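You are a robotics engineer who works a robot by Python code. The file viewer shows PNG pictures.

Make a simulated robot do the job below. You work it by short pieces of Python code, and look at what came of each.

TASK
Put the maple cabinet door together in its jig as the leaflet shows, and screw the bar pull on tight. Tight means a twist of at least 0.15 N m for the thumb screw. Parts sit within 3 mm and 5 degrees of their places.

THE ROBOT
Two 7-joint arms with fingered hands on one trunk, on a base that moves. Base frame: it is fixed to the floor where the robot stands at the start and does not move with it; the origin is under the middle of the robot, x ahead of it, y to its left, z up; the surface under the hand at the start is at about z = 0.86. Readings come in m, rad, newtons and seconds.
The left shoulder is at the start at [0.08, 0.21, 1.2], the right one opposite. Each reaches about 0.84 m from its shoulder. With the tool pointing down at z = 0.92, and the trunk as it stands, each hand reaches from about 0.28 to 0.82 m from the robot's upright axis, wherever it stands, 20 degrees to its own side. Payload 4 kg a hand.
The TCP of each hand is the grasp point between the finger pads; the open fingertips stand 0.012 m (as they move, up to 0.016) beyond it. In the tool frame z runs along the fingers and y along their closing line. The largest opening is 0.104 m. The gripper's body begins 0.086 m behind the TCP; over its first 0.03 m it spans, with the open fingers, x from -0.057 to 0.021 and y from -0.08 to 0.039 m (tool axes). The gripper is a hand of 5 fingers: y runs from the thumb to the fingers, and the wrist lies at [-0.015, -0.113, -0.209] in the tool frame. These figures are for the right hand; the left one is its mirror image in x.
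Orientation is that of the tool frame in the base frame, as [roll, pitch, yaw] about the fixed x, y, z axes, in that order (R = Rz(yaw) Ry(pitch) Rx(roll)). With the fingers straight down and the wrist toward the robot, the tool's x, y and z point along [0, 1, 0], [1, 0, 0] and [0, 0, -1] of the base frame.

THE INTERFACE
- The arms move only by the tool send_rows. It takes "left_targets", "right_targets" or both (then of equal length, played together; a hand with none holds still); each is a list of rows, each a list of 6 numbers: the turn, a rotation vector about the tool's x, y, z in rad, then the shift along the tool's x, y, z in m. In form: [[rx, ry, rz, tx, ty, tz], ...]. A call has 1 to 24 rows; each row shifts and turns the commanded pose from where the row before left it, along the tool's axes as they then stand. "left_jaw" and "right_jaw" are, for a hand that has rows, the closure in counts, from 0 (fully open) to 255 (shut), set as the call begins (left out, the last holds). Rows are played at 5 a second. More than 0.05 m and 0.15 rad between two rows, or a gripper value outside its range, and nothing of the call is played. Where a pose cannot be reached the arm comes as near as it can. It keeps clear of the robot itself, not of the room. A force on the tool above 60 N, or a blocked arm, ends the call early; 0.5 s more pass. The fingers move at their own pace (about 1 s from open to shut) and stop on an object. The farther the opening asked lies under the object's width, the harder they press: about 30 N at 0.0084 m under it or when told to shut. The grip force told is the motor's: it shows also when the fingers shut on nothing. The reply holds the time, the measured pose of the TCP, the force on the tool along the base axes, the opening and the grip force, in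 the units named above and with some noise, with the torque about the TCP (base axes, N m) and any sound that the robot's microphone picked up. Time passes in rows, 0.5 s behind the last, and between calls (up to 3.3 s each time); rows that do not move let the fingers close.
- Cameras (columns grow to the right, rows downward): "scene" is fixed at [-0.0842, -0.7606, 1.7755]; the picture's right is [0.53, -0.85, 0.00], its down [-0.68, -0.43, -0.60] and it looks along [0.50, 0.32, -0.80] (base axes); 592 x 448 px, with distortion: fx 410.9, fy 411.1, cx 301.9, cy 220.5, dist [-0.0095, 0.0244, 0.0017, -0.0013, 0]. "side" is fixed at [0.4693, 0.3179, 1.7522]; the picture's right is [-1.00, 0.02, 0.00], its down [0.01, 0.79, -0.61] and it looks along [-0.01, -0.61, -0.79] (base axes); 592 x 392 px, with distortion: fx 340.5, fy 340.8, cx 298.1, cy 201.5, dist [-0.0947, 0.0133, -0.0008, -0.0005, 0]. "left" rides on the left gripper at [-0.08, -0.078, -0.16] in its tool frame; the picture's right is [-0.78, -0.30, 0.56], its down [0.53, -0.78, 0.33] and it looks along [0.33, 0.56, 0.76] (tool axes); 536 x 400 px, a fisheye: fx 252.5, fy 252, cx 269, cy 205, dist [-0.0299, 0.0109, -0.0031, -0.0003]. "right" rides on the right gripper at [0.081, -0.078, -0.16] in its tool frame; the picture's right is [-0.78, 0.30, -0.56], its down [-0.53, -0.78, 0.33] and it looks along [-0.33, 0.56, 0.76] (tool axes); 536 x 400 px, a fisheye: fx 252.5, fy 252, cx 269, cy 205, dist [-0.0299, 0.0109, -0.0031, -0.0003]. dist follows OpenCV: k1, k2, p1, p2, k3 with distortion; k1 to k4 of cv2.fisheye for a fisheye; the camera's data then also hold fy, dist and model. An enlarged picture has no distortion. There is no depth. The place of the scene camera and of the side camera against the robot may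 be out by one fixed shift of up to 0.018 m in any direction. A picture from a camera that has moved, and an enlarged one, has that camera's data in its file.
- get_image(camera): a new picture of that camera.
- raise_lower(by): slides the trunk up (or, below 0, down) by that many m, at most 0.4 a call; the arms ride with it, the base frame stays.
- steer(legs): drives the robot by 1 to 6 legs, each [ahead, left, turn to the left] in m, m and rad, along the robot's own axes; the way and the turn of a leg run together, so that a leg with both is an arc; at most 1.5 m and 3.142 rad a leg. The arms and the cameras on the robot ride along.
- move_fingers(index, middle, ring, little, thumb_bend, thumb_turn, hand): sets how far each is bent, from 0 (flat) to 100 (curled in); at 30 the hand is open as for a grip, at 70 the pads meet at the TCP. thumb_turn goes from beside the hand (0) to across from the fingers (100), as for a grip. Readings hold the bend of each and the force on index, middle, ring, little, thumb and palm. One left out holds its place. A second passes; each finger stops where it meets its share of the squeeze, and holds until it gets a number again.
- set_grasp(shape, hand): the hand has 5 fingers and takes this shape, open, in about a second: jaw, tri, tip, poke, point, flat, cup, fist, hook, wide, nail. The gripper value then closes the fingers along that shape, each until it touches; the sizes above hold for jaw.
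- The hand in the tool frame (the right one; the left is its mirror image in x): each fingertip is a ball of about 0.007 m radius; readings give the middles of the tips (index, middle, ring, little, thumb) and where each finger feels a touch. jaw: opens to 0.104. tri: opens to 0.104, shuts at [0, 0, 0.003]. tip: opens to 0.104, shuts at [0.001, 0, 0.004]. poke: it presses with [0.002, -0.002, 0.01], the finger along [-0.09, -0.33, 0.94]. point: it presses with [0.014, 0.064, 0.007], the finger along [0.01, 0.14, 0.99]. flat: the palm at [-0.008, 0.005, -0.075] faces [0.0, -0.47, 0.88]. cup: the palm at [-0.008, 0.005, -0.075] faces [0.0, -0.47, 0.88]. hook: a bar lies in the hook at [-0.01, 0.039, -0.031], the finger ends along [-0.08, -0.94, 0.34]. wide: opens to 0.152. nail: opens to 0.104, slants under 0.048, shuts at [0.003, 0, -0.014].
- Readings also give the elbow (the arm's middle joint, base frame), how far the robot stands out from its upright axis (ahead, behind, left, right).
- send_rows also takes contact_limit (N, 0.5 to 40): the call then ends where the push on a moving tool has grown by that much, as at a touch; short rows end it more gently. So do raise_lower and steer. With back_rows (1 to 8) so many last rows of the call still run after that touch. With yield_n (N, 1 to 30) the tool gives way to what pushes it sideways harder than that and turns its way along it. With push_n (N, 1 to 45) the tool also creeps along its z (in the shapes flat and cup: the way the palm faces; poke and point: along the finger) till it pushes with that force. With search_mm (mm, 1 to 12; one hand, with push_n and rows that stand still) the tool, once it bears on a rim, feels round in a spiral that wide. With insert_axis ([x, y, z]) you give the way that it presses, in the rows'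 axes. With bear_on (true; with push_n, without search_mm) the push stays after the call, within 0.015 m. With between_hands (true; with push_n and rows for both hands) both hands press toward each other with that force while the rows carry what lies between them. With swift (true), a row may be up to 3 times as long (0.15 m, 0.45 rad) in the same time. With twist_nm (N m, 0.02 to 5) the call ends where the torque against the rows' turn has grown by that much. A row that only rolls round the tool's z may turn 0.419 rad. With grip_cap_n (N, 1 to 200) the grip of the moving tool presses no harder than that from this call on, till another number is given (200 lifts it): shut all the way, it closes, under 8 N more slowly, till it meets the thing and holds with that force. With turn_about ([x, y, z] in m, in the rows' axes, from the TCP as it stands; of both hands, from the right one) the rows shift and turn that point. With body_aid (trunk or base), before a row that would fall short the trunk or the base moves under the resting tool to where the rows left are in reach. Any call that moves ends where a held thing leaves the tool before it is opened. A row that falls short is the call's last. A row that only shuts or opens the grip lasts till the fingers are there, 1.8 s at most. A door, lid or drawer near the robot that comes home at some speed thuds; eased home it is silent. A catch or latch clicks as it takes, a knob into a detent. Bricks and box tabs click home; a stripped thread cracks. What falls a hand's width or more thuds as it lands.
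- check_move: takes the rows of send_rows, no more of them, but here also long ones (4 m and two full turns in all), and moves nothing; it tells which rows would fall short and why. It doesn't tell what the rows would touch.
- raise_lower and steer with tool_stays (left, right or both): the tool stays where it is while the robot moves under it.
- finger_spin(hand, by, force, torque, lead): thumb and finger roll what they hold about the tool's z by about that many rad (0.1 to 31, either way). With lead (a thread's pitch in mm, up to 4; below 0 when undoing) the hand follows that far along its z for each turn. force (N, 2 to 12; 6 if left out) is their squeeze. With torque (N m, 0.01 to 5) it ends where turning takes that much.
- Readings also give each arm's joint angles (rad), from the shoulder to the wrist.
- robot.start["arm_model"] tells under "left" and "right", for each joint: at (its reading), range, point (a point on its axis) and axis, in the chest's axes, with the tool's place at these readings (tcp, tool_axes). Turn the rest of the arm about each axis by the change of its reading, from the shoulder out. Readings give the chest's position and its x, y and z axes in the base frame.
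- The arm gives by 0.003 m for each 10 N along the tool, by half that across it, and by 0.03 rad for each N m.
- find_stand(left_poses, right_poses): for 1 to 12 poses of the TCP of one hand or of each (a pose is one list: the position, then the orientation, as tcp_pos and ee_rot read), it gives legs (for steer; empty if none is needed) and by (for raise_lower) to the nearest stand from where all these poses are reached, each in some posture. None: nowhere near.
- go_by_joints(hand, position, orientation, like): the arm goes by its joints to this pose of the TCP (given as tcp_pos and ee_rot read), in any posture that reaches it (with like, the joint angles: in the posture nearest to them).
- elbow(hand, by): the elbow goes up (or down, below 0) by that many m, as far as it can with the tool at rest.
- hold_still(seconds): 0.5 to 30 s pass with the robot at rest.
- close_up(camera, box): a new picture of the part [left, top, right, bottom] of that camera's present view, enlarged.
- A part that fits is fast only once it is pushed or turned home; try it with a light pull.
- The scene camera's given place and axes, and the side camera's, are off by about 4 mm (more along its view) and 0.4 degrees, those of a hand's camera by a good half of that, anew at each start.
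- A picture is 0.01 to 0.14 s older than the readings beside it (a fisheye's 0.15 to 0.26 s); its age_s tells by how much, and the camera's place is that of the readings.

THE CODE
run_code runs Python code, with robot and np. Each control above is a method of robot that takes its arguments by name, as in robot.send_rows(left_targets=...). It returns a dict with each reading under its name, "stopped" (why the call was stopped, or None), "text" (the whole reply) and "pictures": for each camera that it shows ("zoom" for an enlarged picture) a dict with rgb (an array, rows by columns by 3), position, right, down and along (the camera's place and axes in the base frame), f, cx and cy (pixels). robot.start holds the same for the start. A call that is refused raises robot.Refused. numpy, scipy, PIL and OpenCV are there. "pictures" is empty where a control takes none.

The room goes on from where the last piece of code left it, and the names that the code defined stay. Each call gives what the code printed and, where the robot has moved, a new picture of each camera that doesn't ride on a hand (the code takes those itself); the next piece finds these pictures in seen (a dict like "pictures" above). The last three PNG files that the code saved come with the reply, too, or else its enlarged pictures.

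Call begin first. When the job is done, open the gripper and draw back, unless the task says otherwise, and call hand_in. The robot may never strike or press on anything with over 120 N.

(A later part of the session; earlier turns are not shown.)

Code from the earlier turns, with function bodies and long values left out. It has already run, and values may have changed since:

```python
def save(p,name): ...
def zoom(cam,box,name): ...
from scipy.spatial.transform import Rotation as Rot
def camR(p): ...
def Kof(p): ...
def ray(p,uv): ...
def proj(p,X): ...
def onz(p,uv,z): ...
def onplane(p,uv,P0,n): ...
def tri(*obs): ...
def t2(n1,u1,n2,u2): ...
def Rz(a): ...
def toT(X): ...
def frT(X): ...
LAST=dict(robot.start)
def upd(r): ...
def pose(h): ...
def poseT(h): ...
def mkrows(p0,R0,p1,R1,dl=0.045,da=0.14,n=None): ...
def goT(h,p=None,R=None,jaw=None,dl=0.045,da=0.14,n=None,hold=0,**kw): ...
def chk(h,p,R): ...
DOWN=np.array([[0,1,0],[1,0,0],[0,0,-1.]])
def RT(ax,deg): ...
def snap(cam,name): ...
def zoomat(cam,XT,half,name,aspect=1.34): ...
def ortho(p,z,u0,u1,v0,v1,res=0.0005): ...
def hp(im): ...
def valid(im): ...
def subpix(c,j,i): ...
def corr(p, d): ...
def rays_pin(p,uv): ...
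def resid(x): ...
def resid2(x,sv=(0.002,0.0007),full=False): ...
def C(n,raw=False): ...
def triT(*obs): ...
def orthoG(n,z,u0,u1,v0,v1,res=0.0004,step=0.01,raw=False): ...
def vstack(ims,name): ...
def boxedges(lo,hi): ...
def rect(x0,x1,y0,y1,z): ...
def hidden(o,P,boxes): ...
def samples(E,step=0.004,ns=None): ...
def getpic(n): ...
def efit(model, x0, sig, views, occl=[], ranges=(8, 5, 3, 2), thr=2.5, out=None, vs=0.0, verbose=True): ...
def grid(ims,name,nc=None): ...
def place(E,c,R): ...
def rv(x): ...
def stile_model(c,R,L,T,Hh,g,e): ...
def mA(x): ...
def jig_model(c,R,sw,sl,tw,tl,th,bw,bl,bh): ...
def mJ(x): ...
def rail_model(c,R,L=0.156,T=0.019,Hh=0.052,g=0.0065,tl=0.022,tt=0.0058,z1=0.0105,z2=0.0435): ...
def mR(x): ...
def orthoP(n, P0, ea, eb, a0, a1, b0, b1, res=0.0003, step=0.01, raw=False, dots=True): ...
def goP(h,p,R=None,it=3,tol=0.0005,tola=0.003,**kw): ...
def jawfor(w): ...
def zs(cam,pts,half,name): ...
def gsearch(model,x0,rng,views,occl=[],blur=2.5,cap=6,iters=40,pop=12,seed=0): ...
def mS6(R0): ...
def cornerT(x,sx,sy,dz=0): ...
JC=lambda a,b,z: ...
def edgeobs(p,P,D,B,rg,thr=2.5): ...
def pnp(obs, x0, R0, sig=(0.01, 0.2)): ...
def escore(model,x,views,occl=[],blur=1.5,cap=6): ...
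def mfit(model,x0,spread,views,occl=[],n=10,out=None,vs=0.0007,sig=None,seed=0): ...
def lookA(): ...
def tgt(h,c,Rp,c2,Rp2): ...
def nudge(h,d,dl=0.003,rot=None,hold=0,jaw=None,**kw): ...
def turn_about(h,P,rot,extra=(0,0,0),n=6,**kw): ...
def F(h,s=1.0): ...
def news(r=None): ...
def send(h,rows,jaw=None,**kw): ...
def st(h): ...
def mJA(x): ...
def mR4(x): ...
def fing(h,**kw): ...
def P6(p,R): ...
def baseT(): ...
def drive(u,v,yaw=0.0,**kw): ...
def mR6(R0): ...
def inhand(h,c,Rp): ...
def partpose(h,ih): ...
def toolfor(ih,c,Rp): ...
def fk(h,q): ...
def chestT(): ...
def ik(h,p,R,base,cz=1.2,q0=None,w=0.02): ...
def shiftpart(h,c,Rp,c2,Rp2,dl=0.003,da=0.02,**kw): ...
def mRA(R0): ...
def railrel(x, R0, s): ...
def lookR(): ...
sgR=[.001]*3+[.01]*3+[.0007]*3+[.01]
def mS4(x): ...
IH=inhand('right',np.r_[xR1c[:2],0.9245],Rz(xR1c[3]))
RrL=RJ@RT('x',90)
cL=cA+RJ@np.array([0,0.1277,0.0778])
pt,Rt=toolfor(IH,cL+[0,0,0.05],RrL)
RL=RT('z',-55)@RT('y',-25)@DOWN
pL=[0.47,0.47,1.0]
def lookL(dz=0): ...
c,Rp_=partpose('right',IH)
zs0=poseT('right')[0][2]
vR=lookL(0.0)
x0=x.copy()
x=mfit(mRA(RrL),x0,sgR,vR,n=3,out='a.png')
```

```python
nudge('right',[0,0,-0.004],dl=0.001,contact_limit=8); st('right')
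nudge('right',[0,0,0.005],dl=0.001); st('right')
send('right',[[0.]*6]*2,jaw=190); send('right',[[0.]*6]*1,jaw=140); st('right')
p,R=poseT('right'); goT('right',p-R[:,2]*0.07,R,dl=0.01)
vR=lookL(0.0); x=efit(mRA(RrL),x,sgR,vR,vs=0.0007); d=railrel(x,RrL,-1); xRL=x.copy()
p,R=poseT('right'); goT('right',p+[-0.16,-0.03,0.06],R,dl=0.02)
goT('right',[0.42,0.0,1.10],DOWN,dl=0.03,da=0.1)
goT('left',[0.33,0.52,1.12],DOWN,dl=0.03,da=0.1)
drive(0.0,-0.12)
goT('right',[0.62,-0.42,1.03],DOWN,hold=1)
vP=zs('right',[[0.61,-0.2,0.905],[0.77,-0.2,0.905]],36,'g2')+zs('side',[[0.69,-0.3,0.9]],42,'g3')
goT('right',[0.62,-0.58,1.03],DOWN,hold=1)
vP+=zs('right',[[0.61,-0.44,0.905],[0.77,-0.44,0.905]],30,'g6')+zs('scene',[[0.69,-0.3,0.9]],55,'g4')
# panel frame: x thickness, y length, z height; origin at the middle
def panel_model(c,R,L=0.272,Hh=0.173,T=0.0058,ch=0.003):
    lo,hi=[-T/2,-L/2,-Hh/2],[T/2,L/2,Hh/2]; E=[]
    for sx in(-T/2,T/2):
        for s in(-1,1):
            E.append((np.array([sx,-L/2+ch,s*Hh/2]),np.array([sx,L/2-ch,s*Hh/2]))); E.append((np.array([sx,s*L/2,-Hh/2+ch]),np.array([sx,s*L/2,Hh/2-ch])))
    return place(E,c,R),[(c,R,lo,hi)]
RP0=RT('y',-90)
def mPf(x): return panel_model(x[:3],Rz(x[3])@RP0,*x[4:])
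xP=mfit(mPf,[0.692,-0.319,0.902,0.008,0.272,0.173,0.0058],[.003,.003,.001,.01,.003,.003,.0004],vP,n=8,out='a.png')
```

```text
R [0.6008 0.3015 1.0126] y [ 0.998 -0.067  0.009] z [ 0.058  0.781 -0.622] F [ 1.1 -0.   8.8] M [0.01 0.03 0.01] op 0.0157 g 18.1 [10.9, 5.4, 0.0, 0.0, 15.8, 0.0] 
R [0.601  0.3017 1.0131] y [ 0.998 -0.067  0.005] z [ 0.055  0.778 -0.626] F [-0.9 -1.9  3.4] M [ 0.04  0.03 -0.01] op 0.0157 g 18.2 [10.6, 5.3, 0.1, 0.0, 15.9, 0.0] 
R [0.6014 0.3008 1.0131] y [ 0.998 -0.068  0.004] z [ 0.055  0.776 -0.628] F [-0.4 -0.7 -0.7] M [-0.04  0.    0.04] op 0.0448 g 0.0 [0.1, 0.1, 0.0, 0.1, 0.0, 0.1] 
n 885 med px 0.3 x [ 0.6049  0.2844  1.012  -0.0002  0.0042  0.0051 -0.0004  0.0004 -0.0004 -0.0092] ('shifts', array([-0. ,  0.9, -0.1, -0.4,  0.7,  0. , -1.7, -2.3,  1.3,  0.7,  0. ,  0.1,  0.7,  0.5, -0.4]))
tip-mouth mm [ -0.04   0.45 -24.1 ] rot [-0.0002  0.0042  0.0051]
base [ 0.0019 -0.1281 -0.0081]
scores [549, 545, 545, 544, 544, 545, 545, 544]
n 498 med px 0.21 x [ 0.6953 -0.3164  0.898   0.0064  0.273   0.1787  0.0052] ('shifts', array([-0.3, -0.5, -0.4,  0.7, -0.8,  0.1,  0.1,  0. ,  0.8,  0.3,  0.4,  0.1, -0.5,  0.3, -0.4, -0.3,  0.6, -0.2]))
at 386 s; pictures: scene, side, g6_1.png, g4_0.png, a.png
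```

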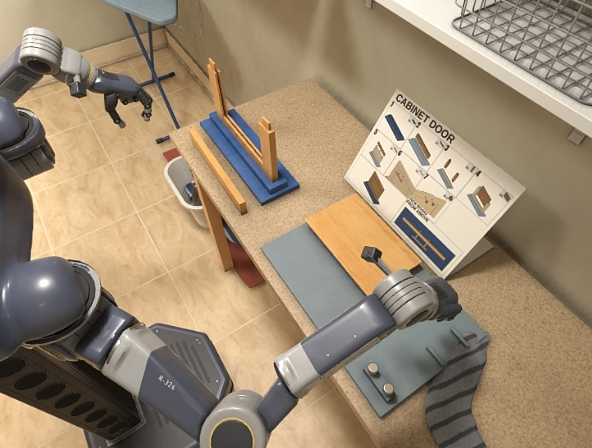

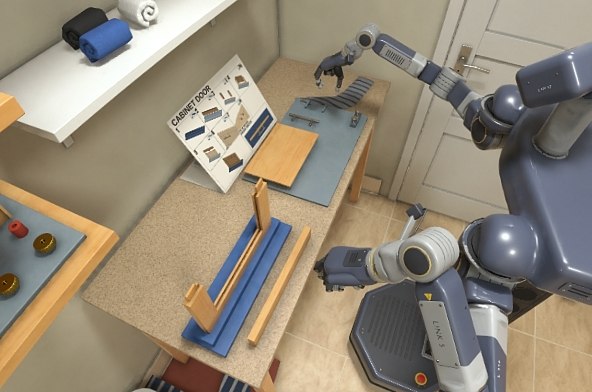

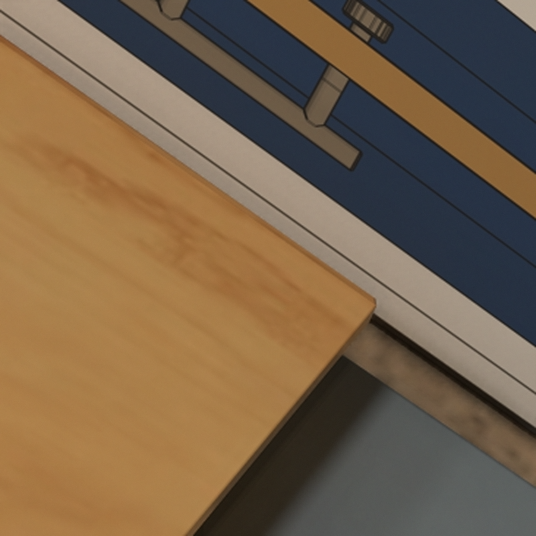

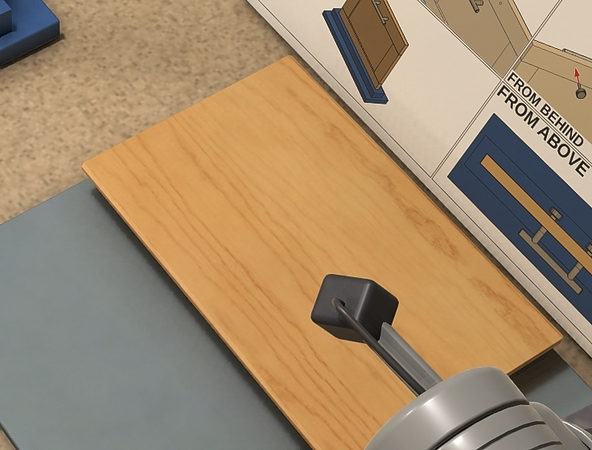

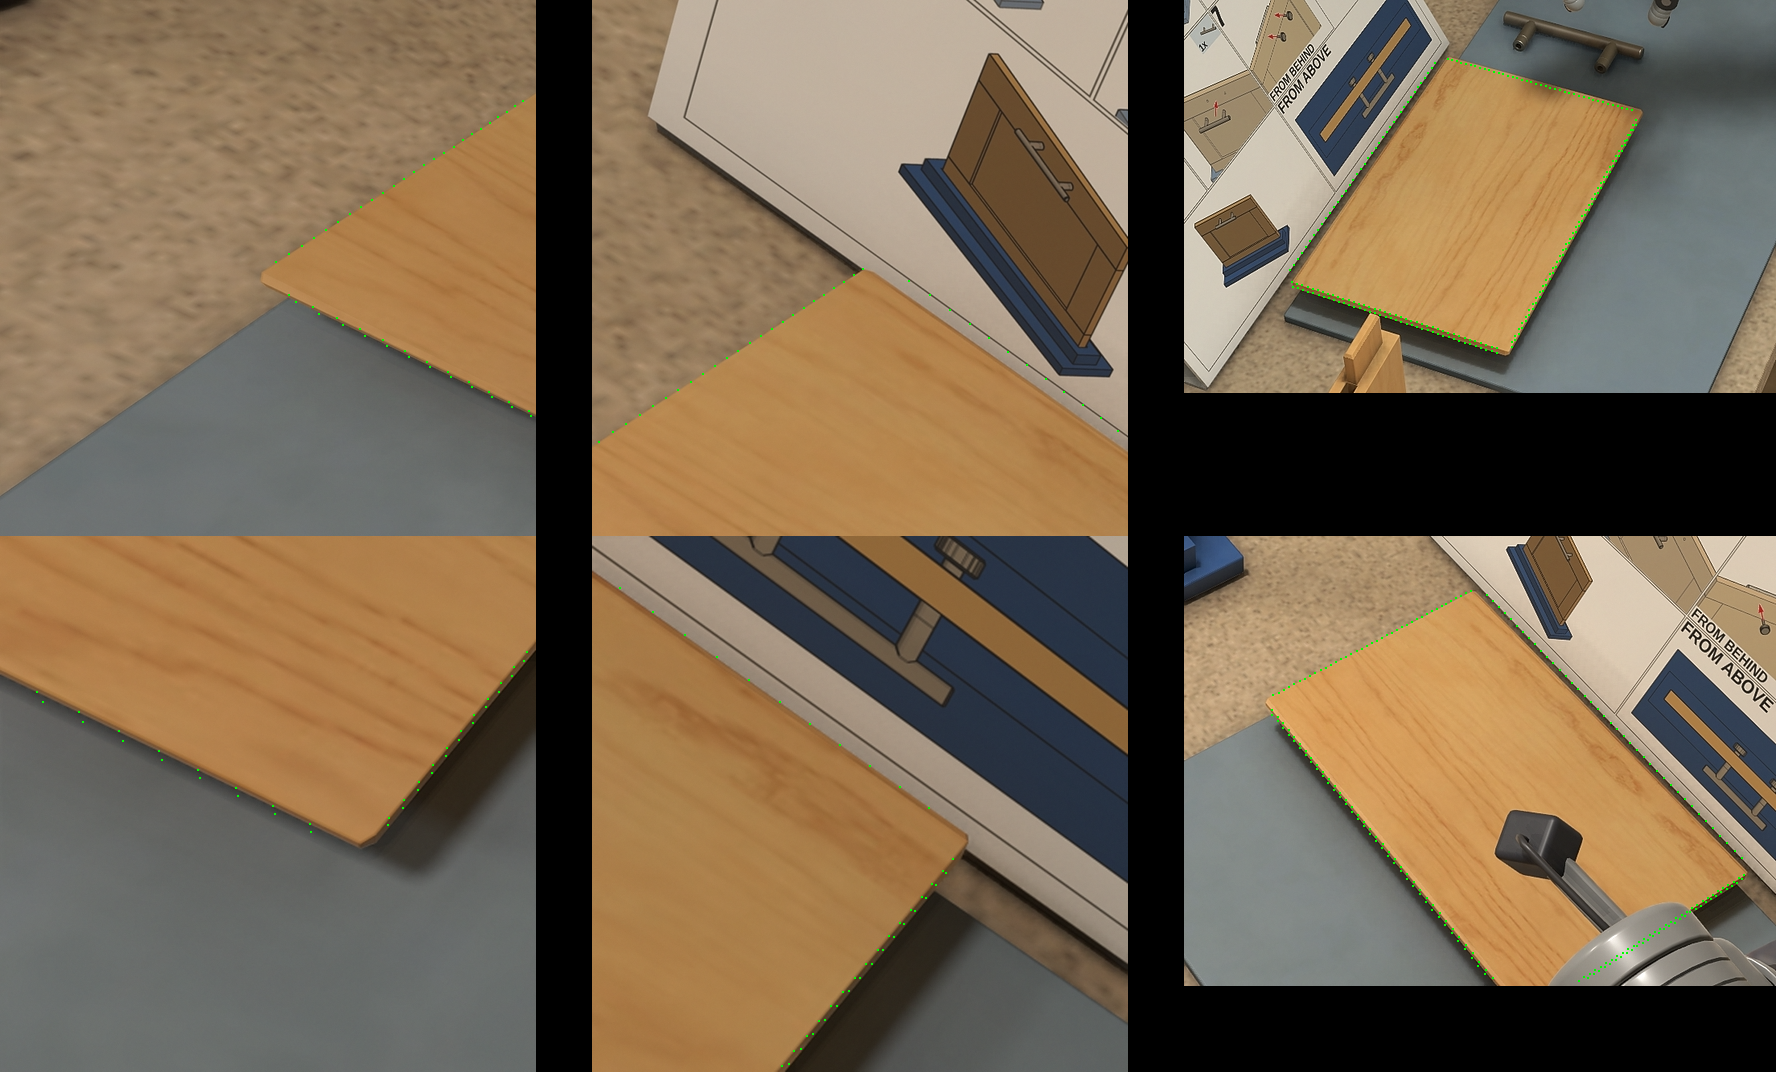

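```python
def panel_model(c,R,L=0.273,Hh=0.175,T=0.0058,ch=0.003,ct=0.0013):
    lo,hi=[-T/2,-L/2,-Hh/2+ch],[T/2,L/2,Hh/2-ch]; E=[]
    for sx in(-1,1):
        for s in(-1,1):
            E.append((np.array([sx*(T/2-ct),-L/2+0.002,s*Hh/2]),np.array([sx*(T/2-ct),L/2-0.002,s*Hh/2])))
            E.append((np.array([sx*T/2,-L/2,s*(Hh/2-ch)]),np.array([sx*T/2,L/2,s*(Hh/2-ch)])))
            E.append((np.array([sx*T/2,s*L/2,-Hh/2+ch]),np.array([sx*T/2,s*L/2,Hh/2-ch])))
    return place(E,c,R),[(c,R,lo,hi),(c,R,[-T/2+ct,-L/2+.001,-Hh/2],[T/2-ct,L/2-.001,Hh/2])]
beta=32; Rp=RT('y',-(90-beta))@DOWN
goT('right',[0.53,-0.32,1.02],DOWN)
print(chk('right',[0.56,-0.3164,0.96],Rp)['text']); print(ik('right',[0.63,-0.3164,0.902],Rp,baseT()))
goT('right',[0.56,-0.3164,0.98],Rp,dl=0.02,da=0.1,jaw=200); st('right'); print(toT(LAST['right_elbow']))
goT('right',[0.56,-0.3164,0.915],Rp,dl=0.01,contact_limit=4); st('right'); print(toT(LAST['right_elbow']),LAST['right_fingertips'])
vP2=zs('right',[[0.61,-0.2,0.9],[0.62,-0.27,0.89]],36,'g7')
xP=mfit(mPf,[0.694,-0.3164,0.900,0.0064,0.273,0.175,0.0058],[.002,.002,.001,.005,.002,.003,.0004],vP+vP2,n=5,out='b.png')
grid(vP2,'a.png')
```

```text
every row is in reach
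right fingertips at the last pose, as now bent (base frame): [[0.4, -0.52, 0.985], [0.392, -0.536, 0.984], [0.322, -0.522, 0.984], [0.312, -0.531, 0.986], [0.366, -0.514, 0.932]]
(array([ 1.0454,  0.3473, -1.4127,  1.4412, -1.6665, -0.3579,  2.0091]), np.float64(0.00023445773498339596), np.float64(0.8220640178331426), array([[ 0.077 , -0.3368,  1.2706],
       [ 0.0771, -0.3369,  1.2006],
       [ 0.0925, -0.3637,  1.1161],
       [ 0.1096, -0.4333,  0.9178],
       [ 0.1994, -0.396 ,  0.9301],
       [ 0.3924, -0.3313,  0.9167],
       [ 0.4622, -0.3314,  0.9227]]))
R [ 0.559  -0.3173  0.9808] y [ 0.527 -0.002  0.85 ] z [ 0.85   0.006 -0.527] F [-0.  -0.1 -0.1] M [0.01 0.   0.01] op 0.0239 g 0.0 [0.0, 0.0, 0.0, 0.1, 0.1, 0.0] 
[ 0.0631 -0.4777  0.9387]
R [ 0.5611 -0.3153  0.9135] y [0.534 0.005 0.846] z [ 0.846  0.003 -0.534] F [-0.9 -0.1 -0.6] M [-0.02  0.    0.01] op 0.0239 g 0.0 [0.1, 0.1, 0.0, 0.0, 0.0, 0.0] 
[ 0.0678 -0.4923  0.948 ] [[0.0081, 0.0186, 0.0035], [-0.0093, 0.0179, 0.0038], [-0.0252, -0.0083, -0.0546], [-0.0362, -0.0081, -0.0615], [0.0002, -0.0192, 0.0021]]
scores [836, 822, 827, 821, 842]
n 707 med px 0.29 x [ 0.6957 -0.3167  0.8989  0.0068  0.2724  0.1811  0.0047] ('shifts', array([ 0.5, -0.5, -0.2,  0.5, -0.7,  0.1, -0.1,  0.2, -0.8, -0.8,  0.4, -0.1, -0.1,  0.2, -0. , -0. ,  0.2,  0.7, -0.1,  0.3, -0.2, -0. , -0. ,  0.5]))
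at 394 s; pictures: scene, side, g7_1.png, b.png, a.png
```

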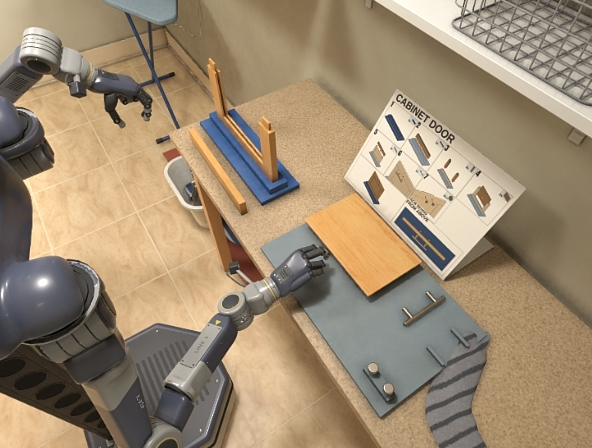

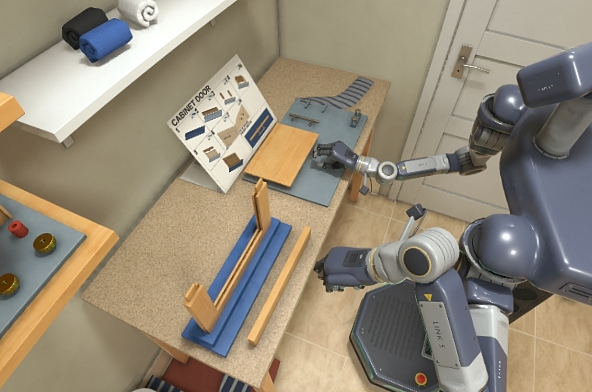

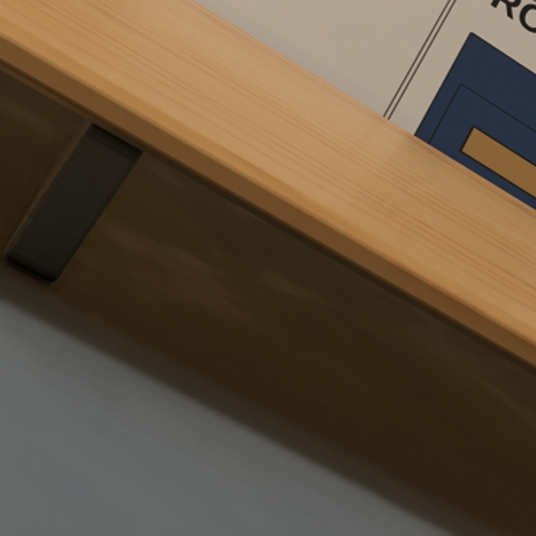

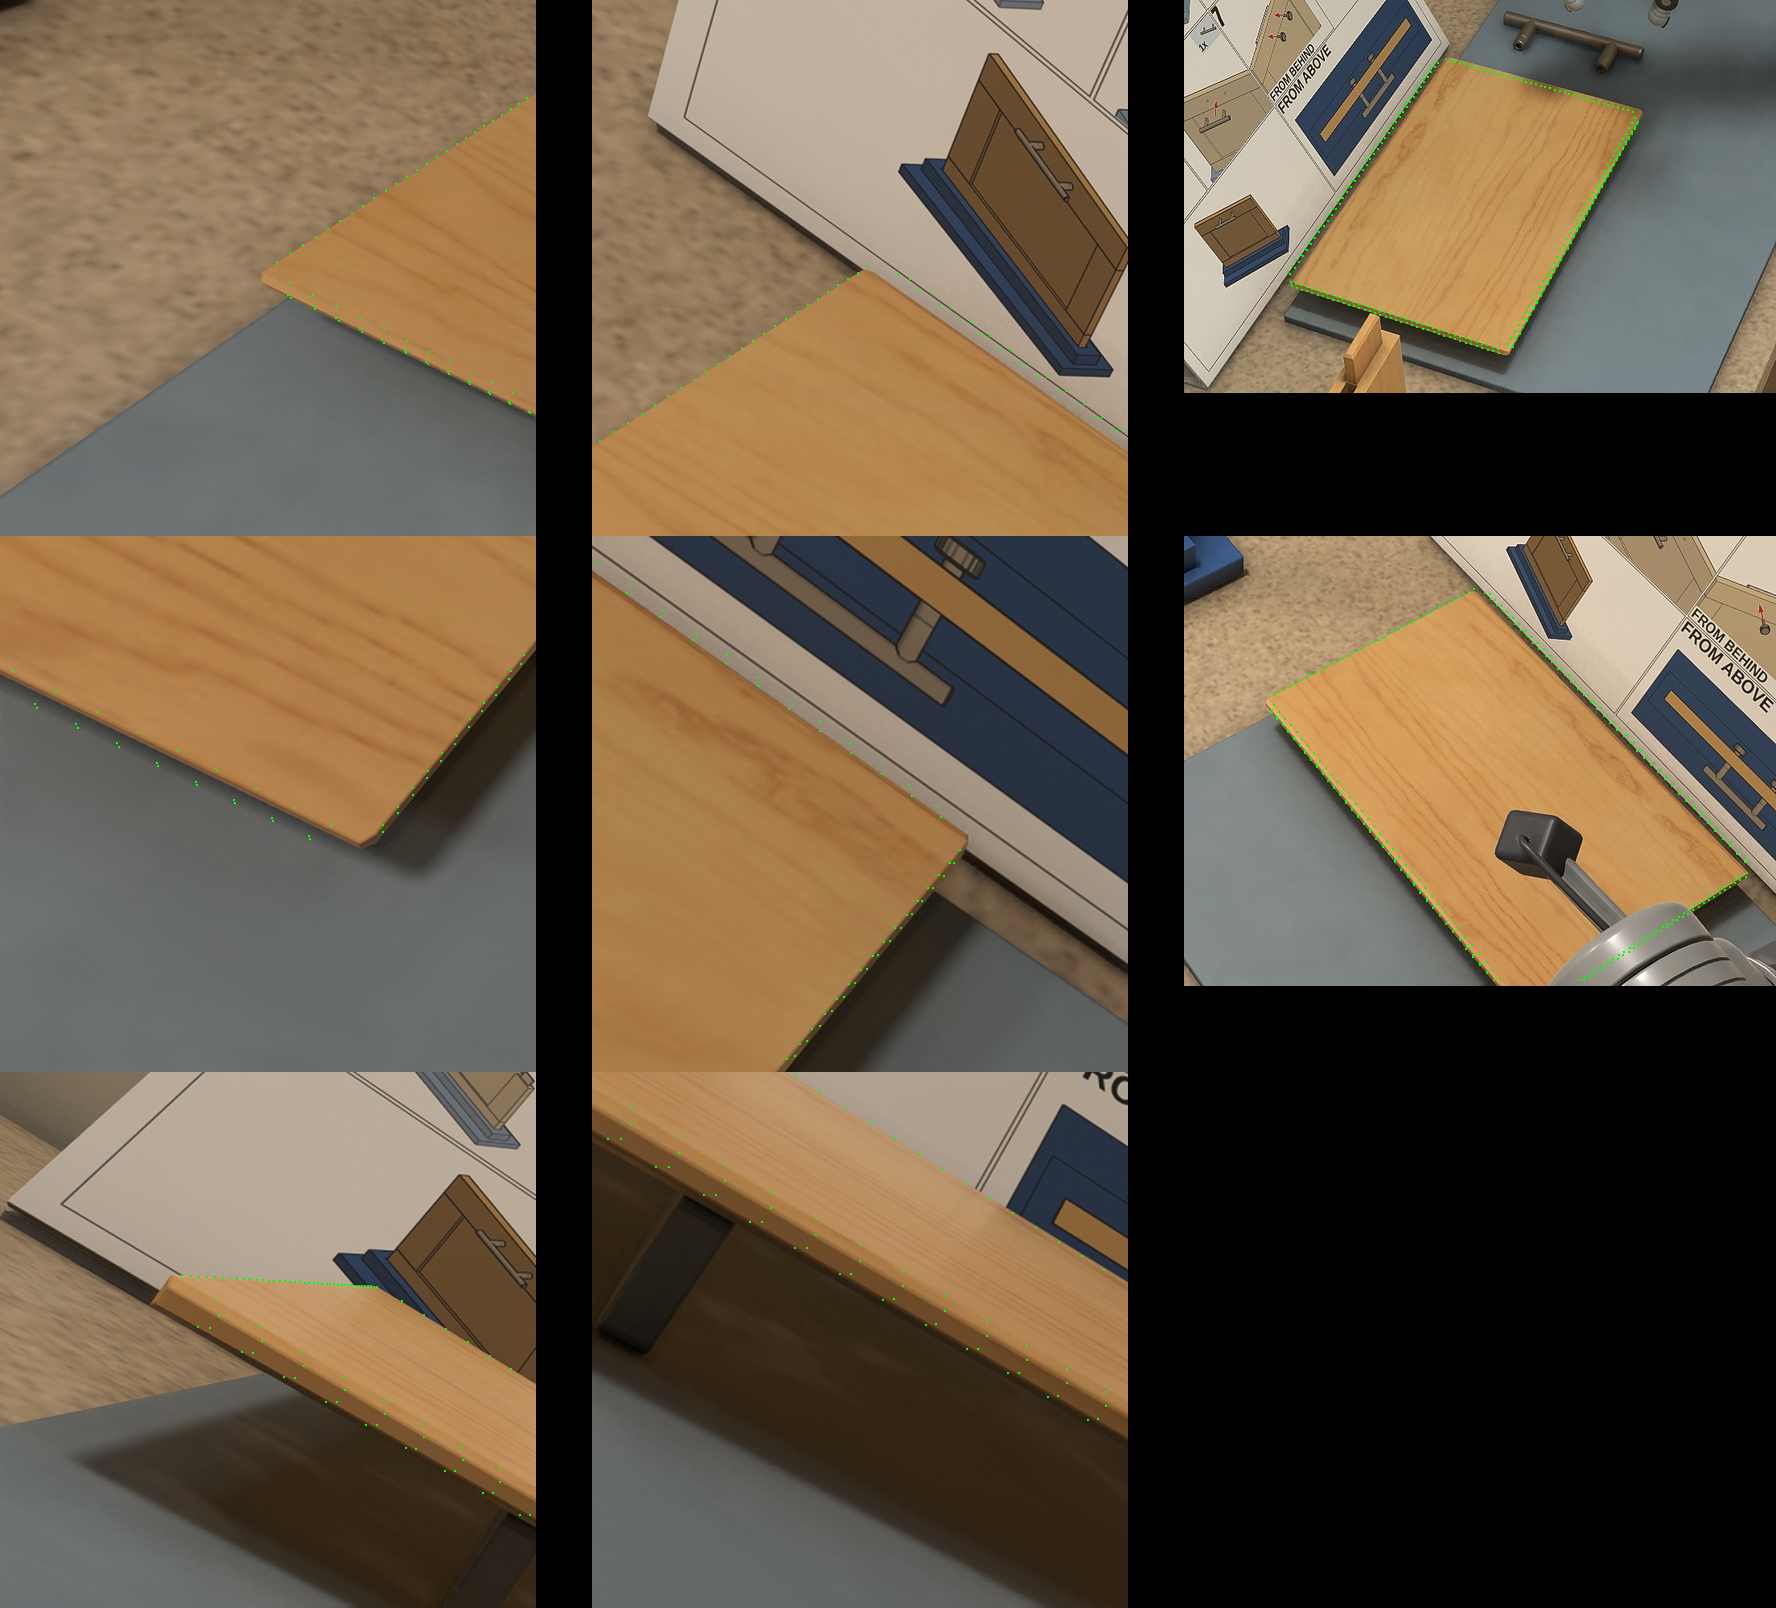

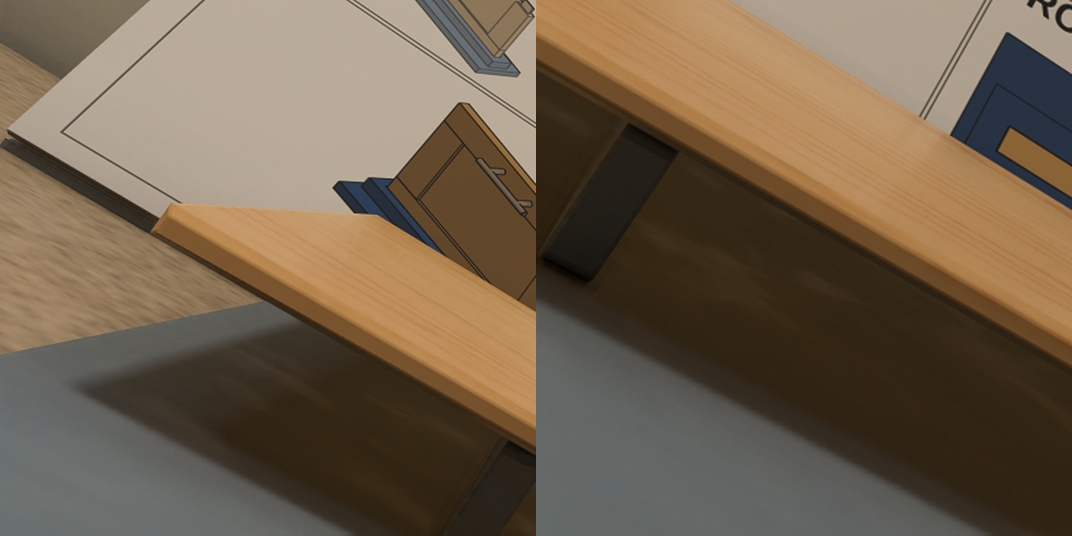

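```python
best=None
for z in(0.900,0.901,0.902,0.903):
    x=efit(mPf,[0.6945,-0.3166,z,0.0065,0.2724,0.174,0.0058],[.001,.001,.0007,.003,.001,.001,.0001],vP+vP2,ranges=(4,3,2),vs=0.0007,verbose=False)
    s=escore(mPf,x,vP+vP2); print(z,x,s)
xP=efit(mPf,[0.6945,-0.3166,0.902,0.0065,0.2724,0.174,0.0058],[.001,.001,.0007,.003,.001,.001,.0001],vP+vP2,ranges=(4,3,2),vs=0.0007,out='b.png')
print('support foot',toT(onz(C('g7_1'),(55,281),0.873)),toT(onz(C('g7_1'),(7,258),0.873)))
```

```text
0.9 [ 0.6939 -0.3165  0.8997  0.0092  0.2727  0.1766  0.0058] 648.5763521385257
0.901 [ 0.6941 -0.3162  0.9008  0.0091  0.2729  0.1765  0.0057] 611.3772973463547
0.902 [ 0.6942 -0.3177  0.902   0.0067  0.2714  0.1766  0.0058] 588.6737804334408
0.903 [ 0.6944 -0.3168  0.9029  0.0065  0.2713  0.1783  0.0057] 571.3091396211001
n 543 med px 0.33 x [ 0.6942 -0.3177  0.902   0.0067  0.2714  0.1766  0.0058] ('shifts', array([ 1.5, -0.3,  0.2,  0.2,  0. ,  0.2, -1.8, -0.4, -1. ,  1. ,  0.3,  0.3, -0.6,  0.1, -0.5, -0.6, -0.5,  0.5, -0.1,  0.4, -0. ,  0.2,  0. ,  0.4]))
support foot [ 0.6186 -0.2468  0.873 ] [ 0.6172 -0.24    0.873 ]
at 394 s; pictures: b.png
```

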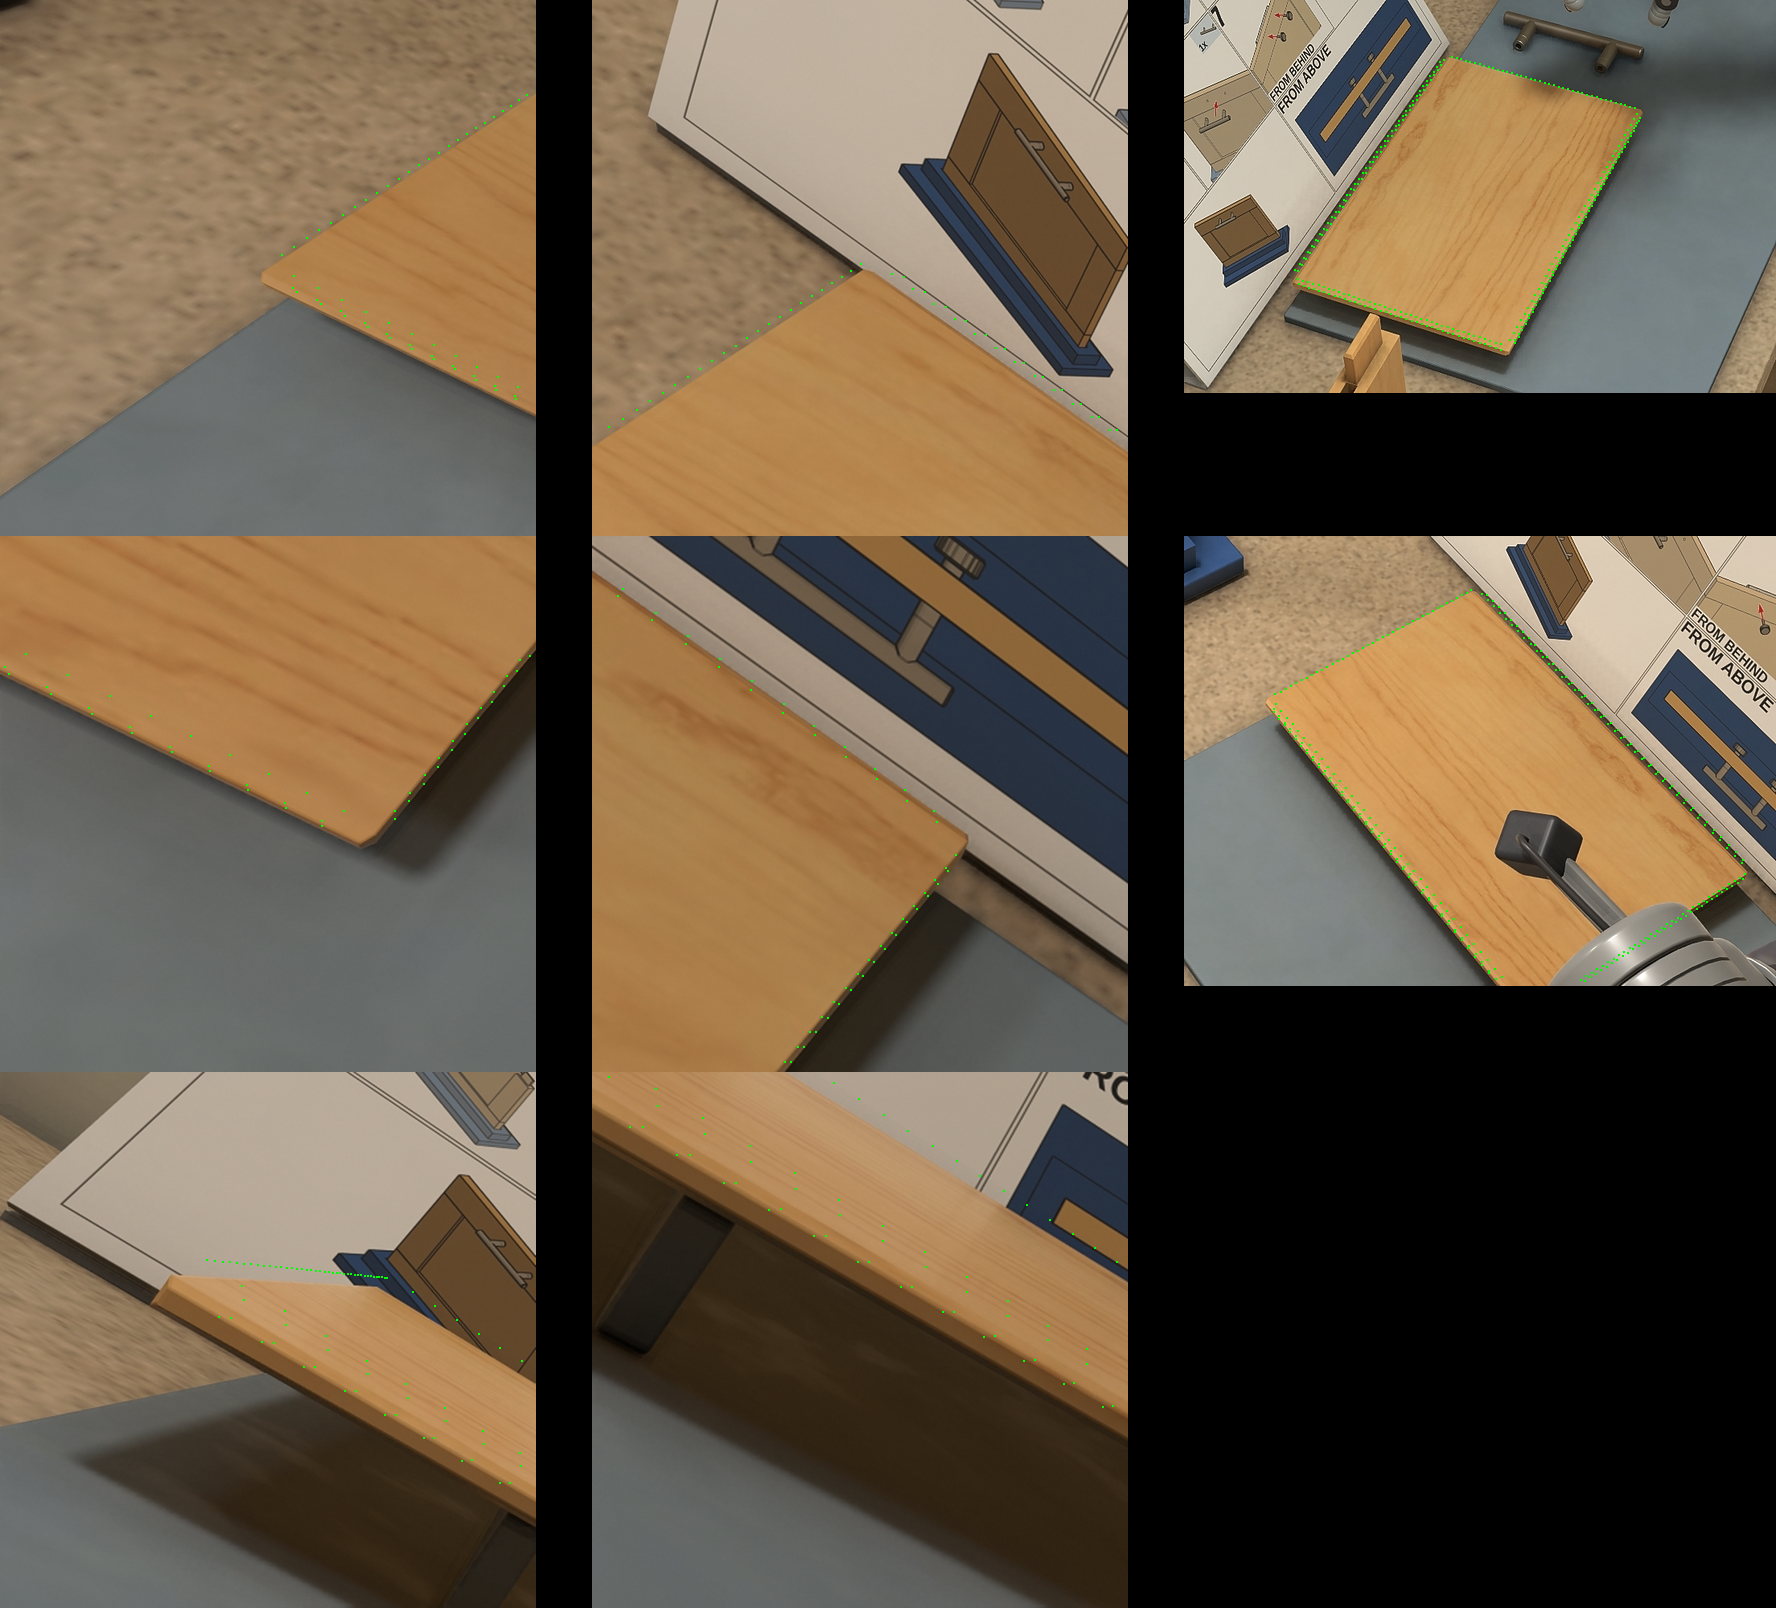

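```python
xP=efit(mPf,[0.695,-0.3165,0.8985,0.0068,0.2728,0.178,0.0057,0.002,0.0013],[.001,.001,.0007,.003,.001,.001,.0002,.0005,.0003],vP+vP2,ranges=(6,4,3,2),vs=0.0007); print(escore(mPf,xP,vP+vP2))
PD=tuple(xP[4:])
send('right',[[0.]*6],jaw=206); print(LAST['right_opening'],LAST['right_fingertips'])
goP('right',[0.585,-0.3165,xP[2]+0.0025],Rp,dl=0.006,contact_limit=3,it=1); st('right')
zoomat('right',[0.60,-0.3165,0.899],40,'e0',1.0); zoomat('scene',[0.60,-0.3165,0.899],22,'e1',1.3); zoomat('side',[0.60,-0.3165,0.899],20,'e2',1.3); grid(['e0','e1','e2'],'a.png')
```

```text
n 864 med px 0.32 x [ 0.6957 -0.3164  0.8984  0.0064  0.2734  0.1795  0.0055  0.0007  0.0016] ('shifts', array([-0.1, -1. , -0.6,  0.9, -1.3,  0. , -1. ,  1. ,  1.9,  0.4,  0.5,  0.2, -0.8,  0.4, -0.6,  0.3,  1. , -1.6,  0.4, -0.5, -0.1,  0.2,  0. ,  0.6]))
810.838184898764
0.0201 [[0.0088, 0.017, 0.0039], [-0.0092, 0.0157, 0.0031], [-0.0252, -0.0083, -0.0546], [-0.0354, -0.008, -0.0612], [0.0002, -0.016, 0.0032]]
R [ 0.5852 -0.316   0.9018] y [0.527 0.003 0.85 ] z [ 0.85   0.003 -0.527] F [0.6 0.3 0.9] M [ 0.01  0.05 -0.03] op 0.02 g 0.1 [0.0, 0.1, 0.0, 0.0, 0.0, 0.1]
at 396 s; pictures: scene, side, e1.png, e2.png, a.png
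```

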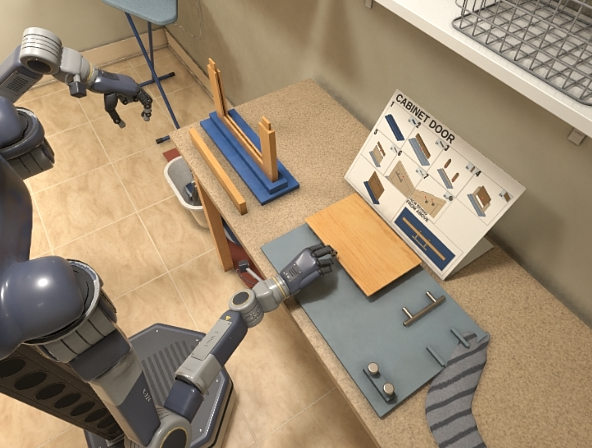

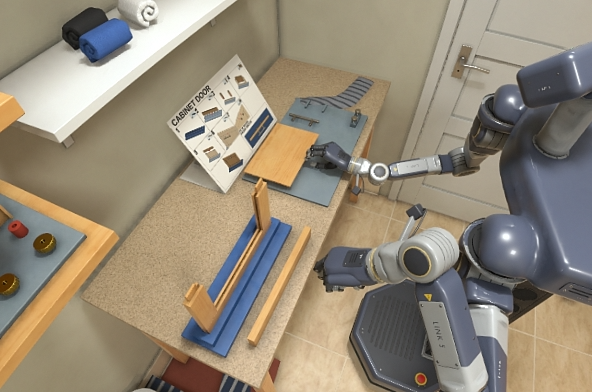

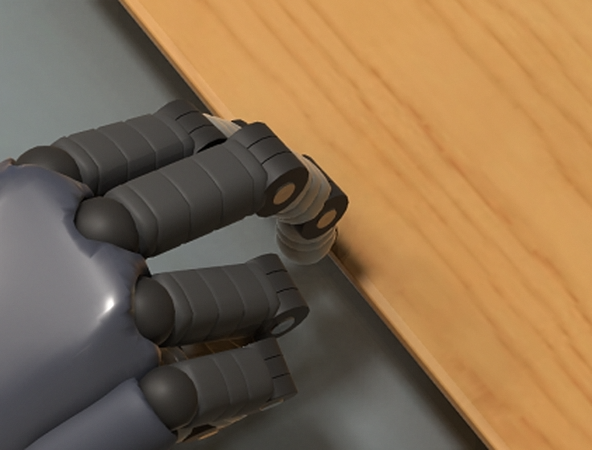

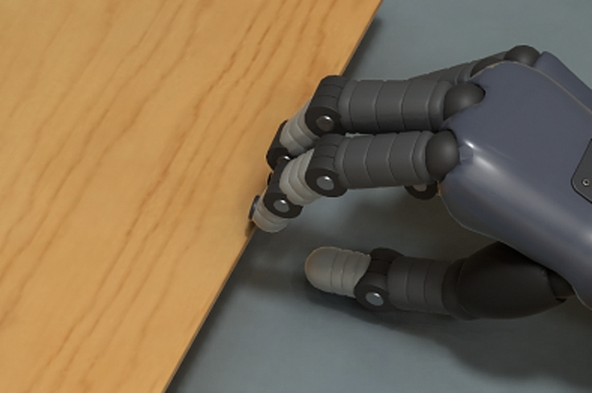

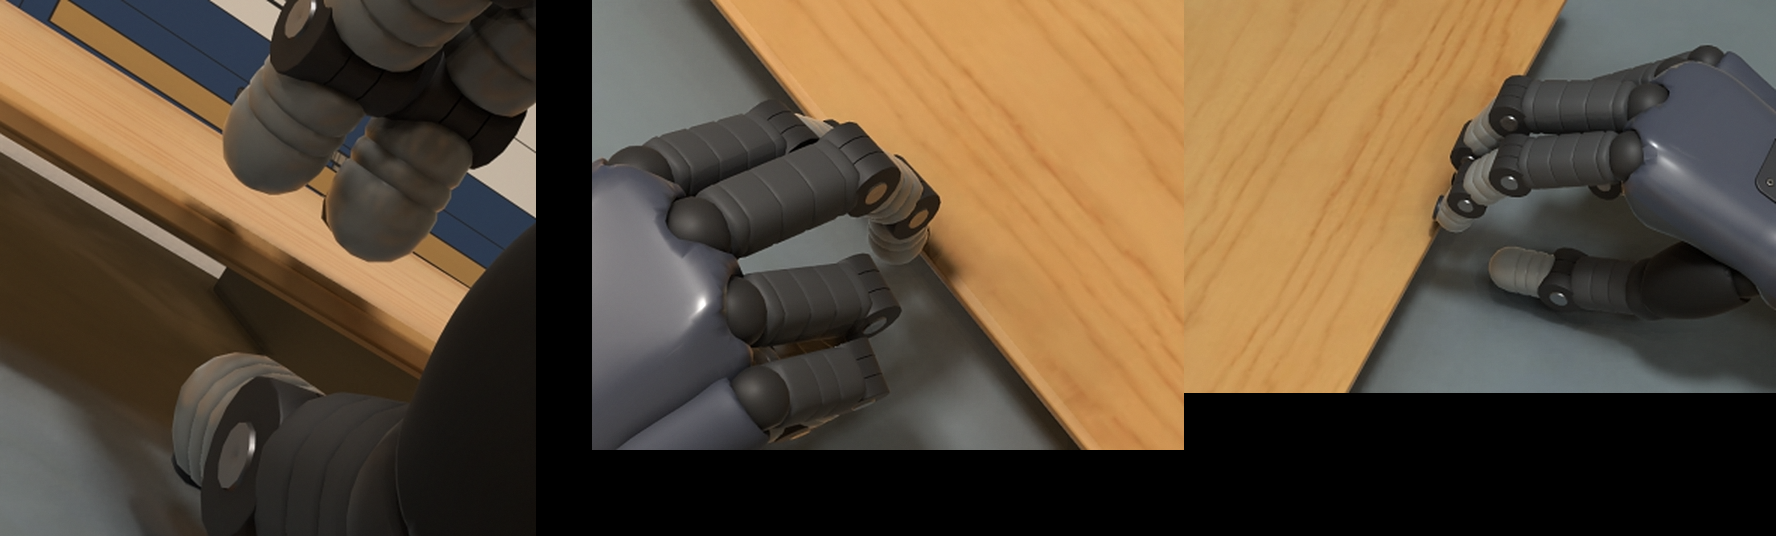

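```python
nudge('right',[0,0,-0.001])
nudge('right',[0.041,0,0],dl=0.003,contact_limit=2.5); st('right')
zoomat('right',[0.62,-0.3165,0.899],40,'e0',1.0)
if not LAST['stopped']:
    send('right',[[0.]*6]*4,jaw=255,grip_cap_n=14); st('right'); print(LAST['right_fingertips'],LAST.get('right_touch'))
zoomat('right',[0.62,-0.3165,0.899],40,'e1',1.0); zoomat('side',[0.66,-0.3165,0.899],40,'e2',1.3); grid(['e0','e1','e2'],'a.png')
```

```text
R [ 0.6263 -0.3161  0.8992] y [0.527 0.003 0.85 ] z [ 0.85   0.003 -0.527] F [-1.4  0.9  0. ] M [-0.01  0.03  0.  ] op 0.02 g 0.1 [0.0, 0.0, 0.1, 0.0, 0.0, 0.0] 
R [ 0.6253 -0.3179  0.9008] y [ 0.519 -0.001  0.855] z [ 0.855  0.003 -0.519] F [ 1.6 -0.7  1.9] M [ 0.02 -0.41 -0.06] op 0.0104 g 13.8 [5.7, 9.4, 0.0, 0.0, 13.4, 0.0] 
[[0.0091, 0.011, 0.0043], [-0.0077, 0.0127, 0.0036], [-0.025, -0.0074, -0.0627], [-0.0358, -0.0079, -0.0693], [0.0007, -0.009, 0.0023]] [[0.0083, 0.0062, 0.0063], [-0.0055, 0.0093, 0.0115], None, None, [0.0011, -0.0108, -0.0132]]
at 402 s; pictures: scene, side, e1.png, e2.png, a.png
```

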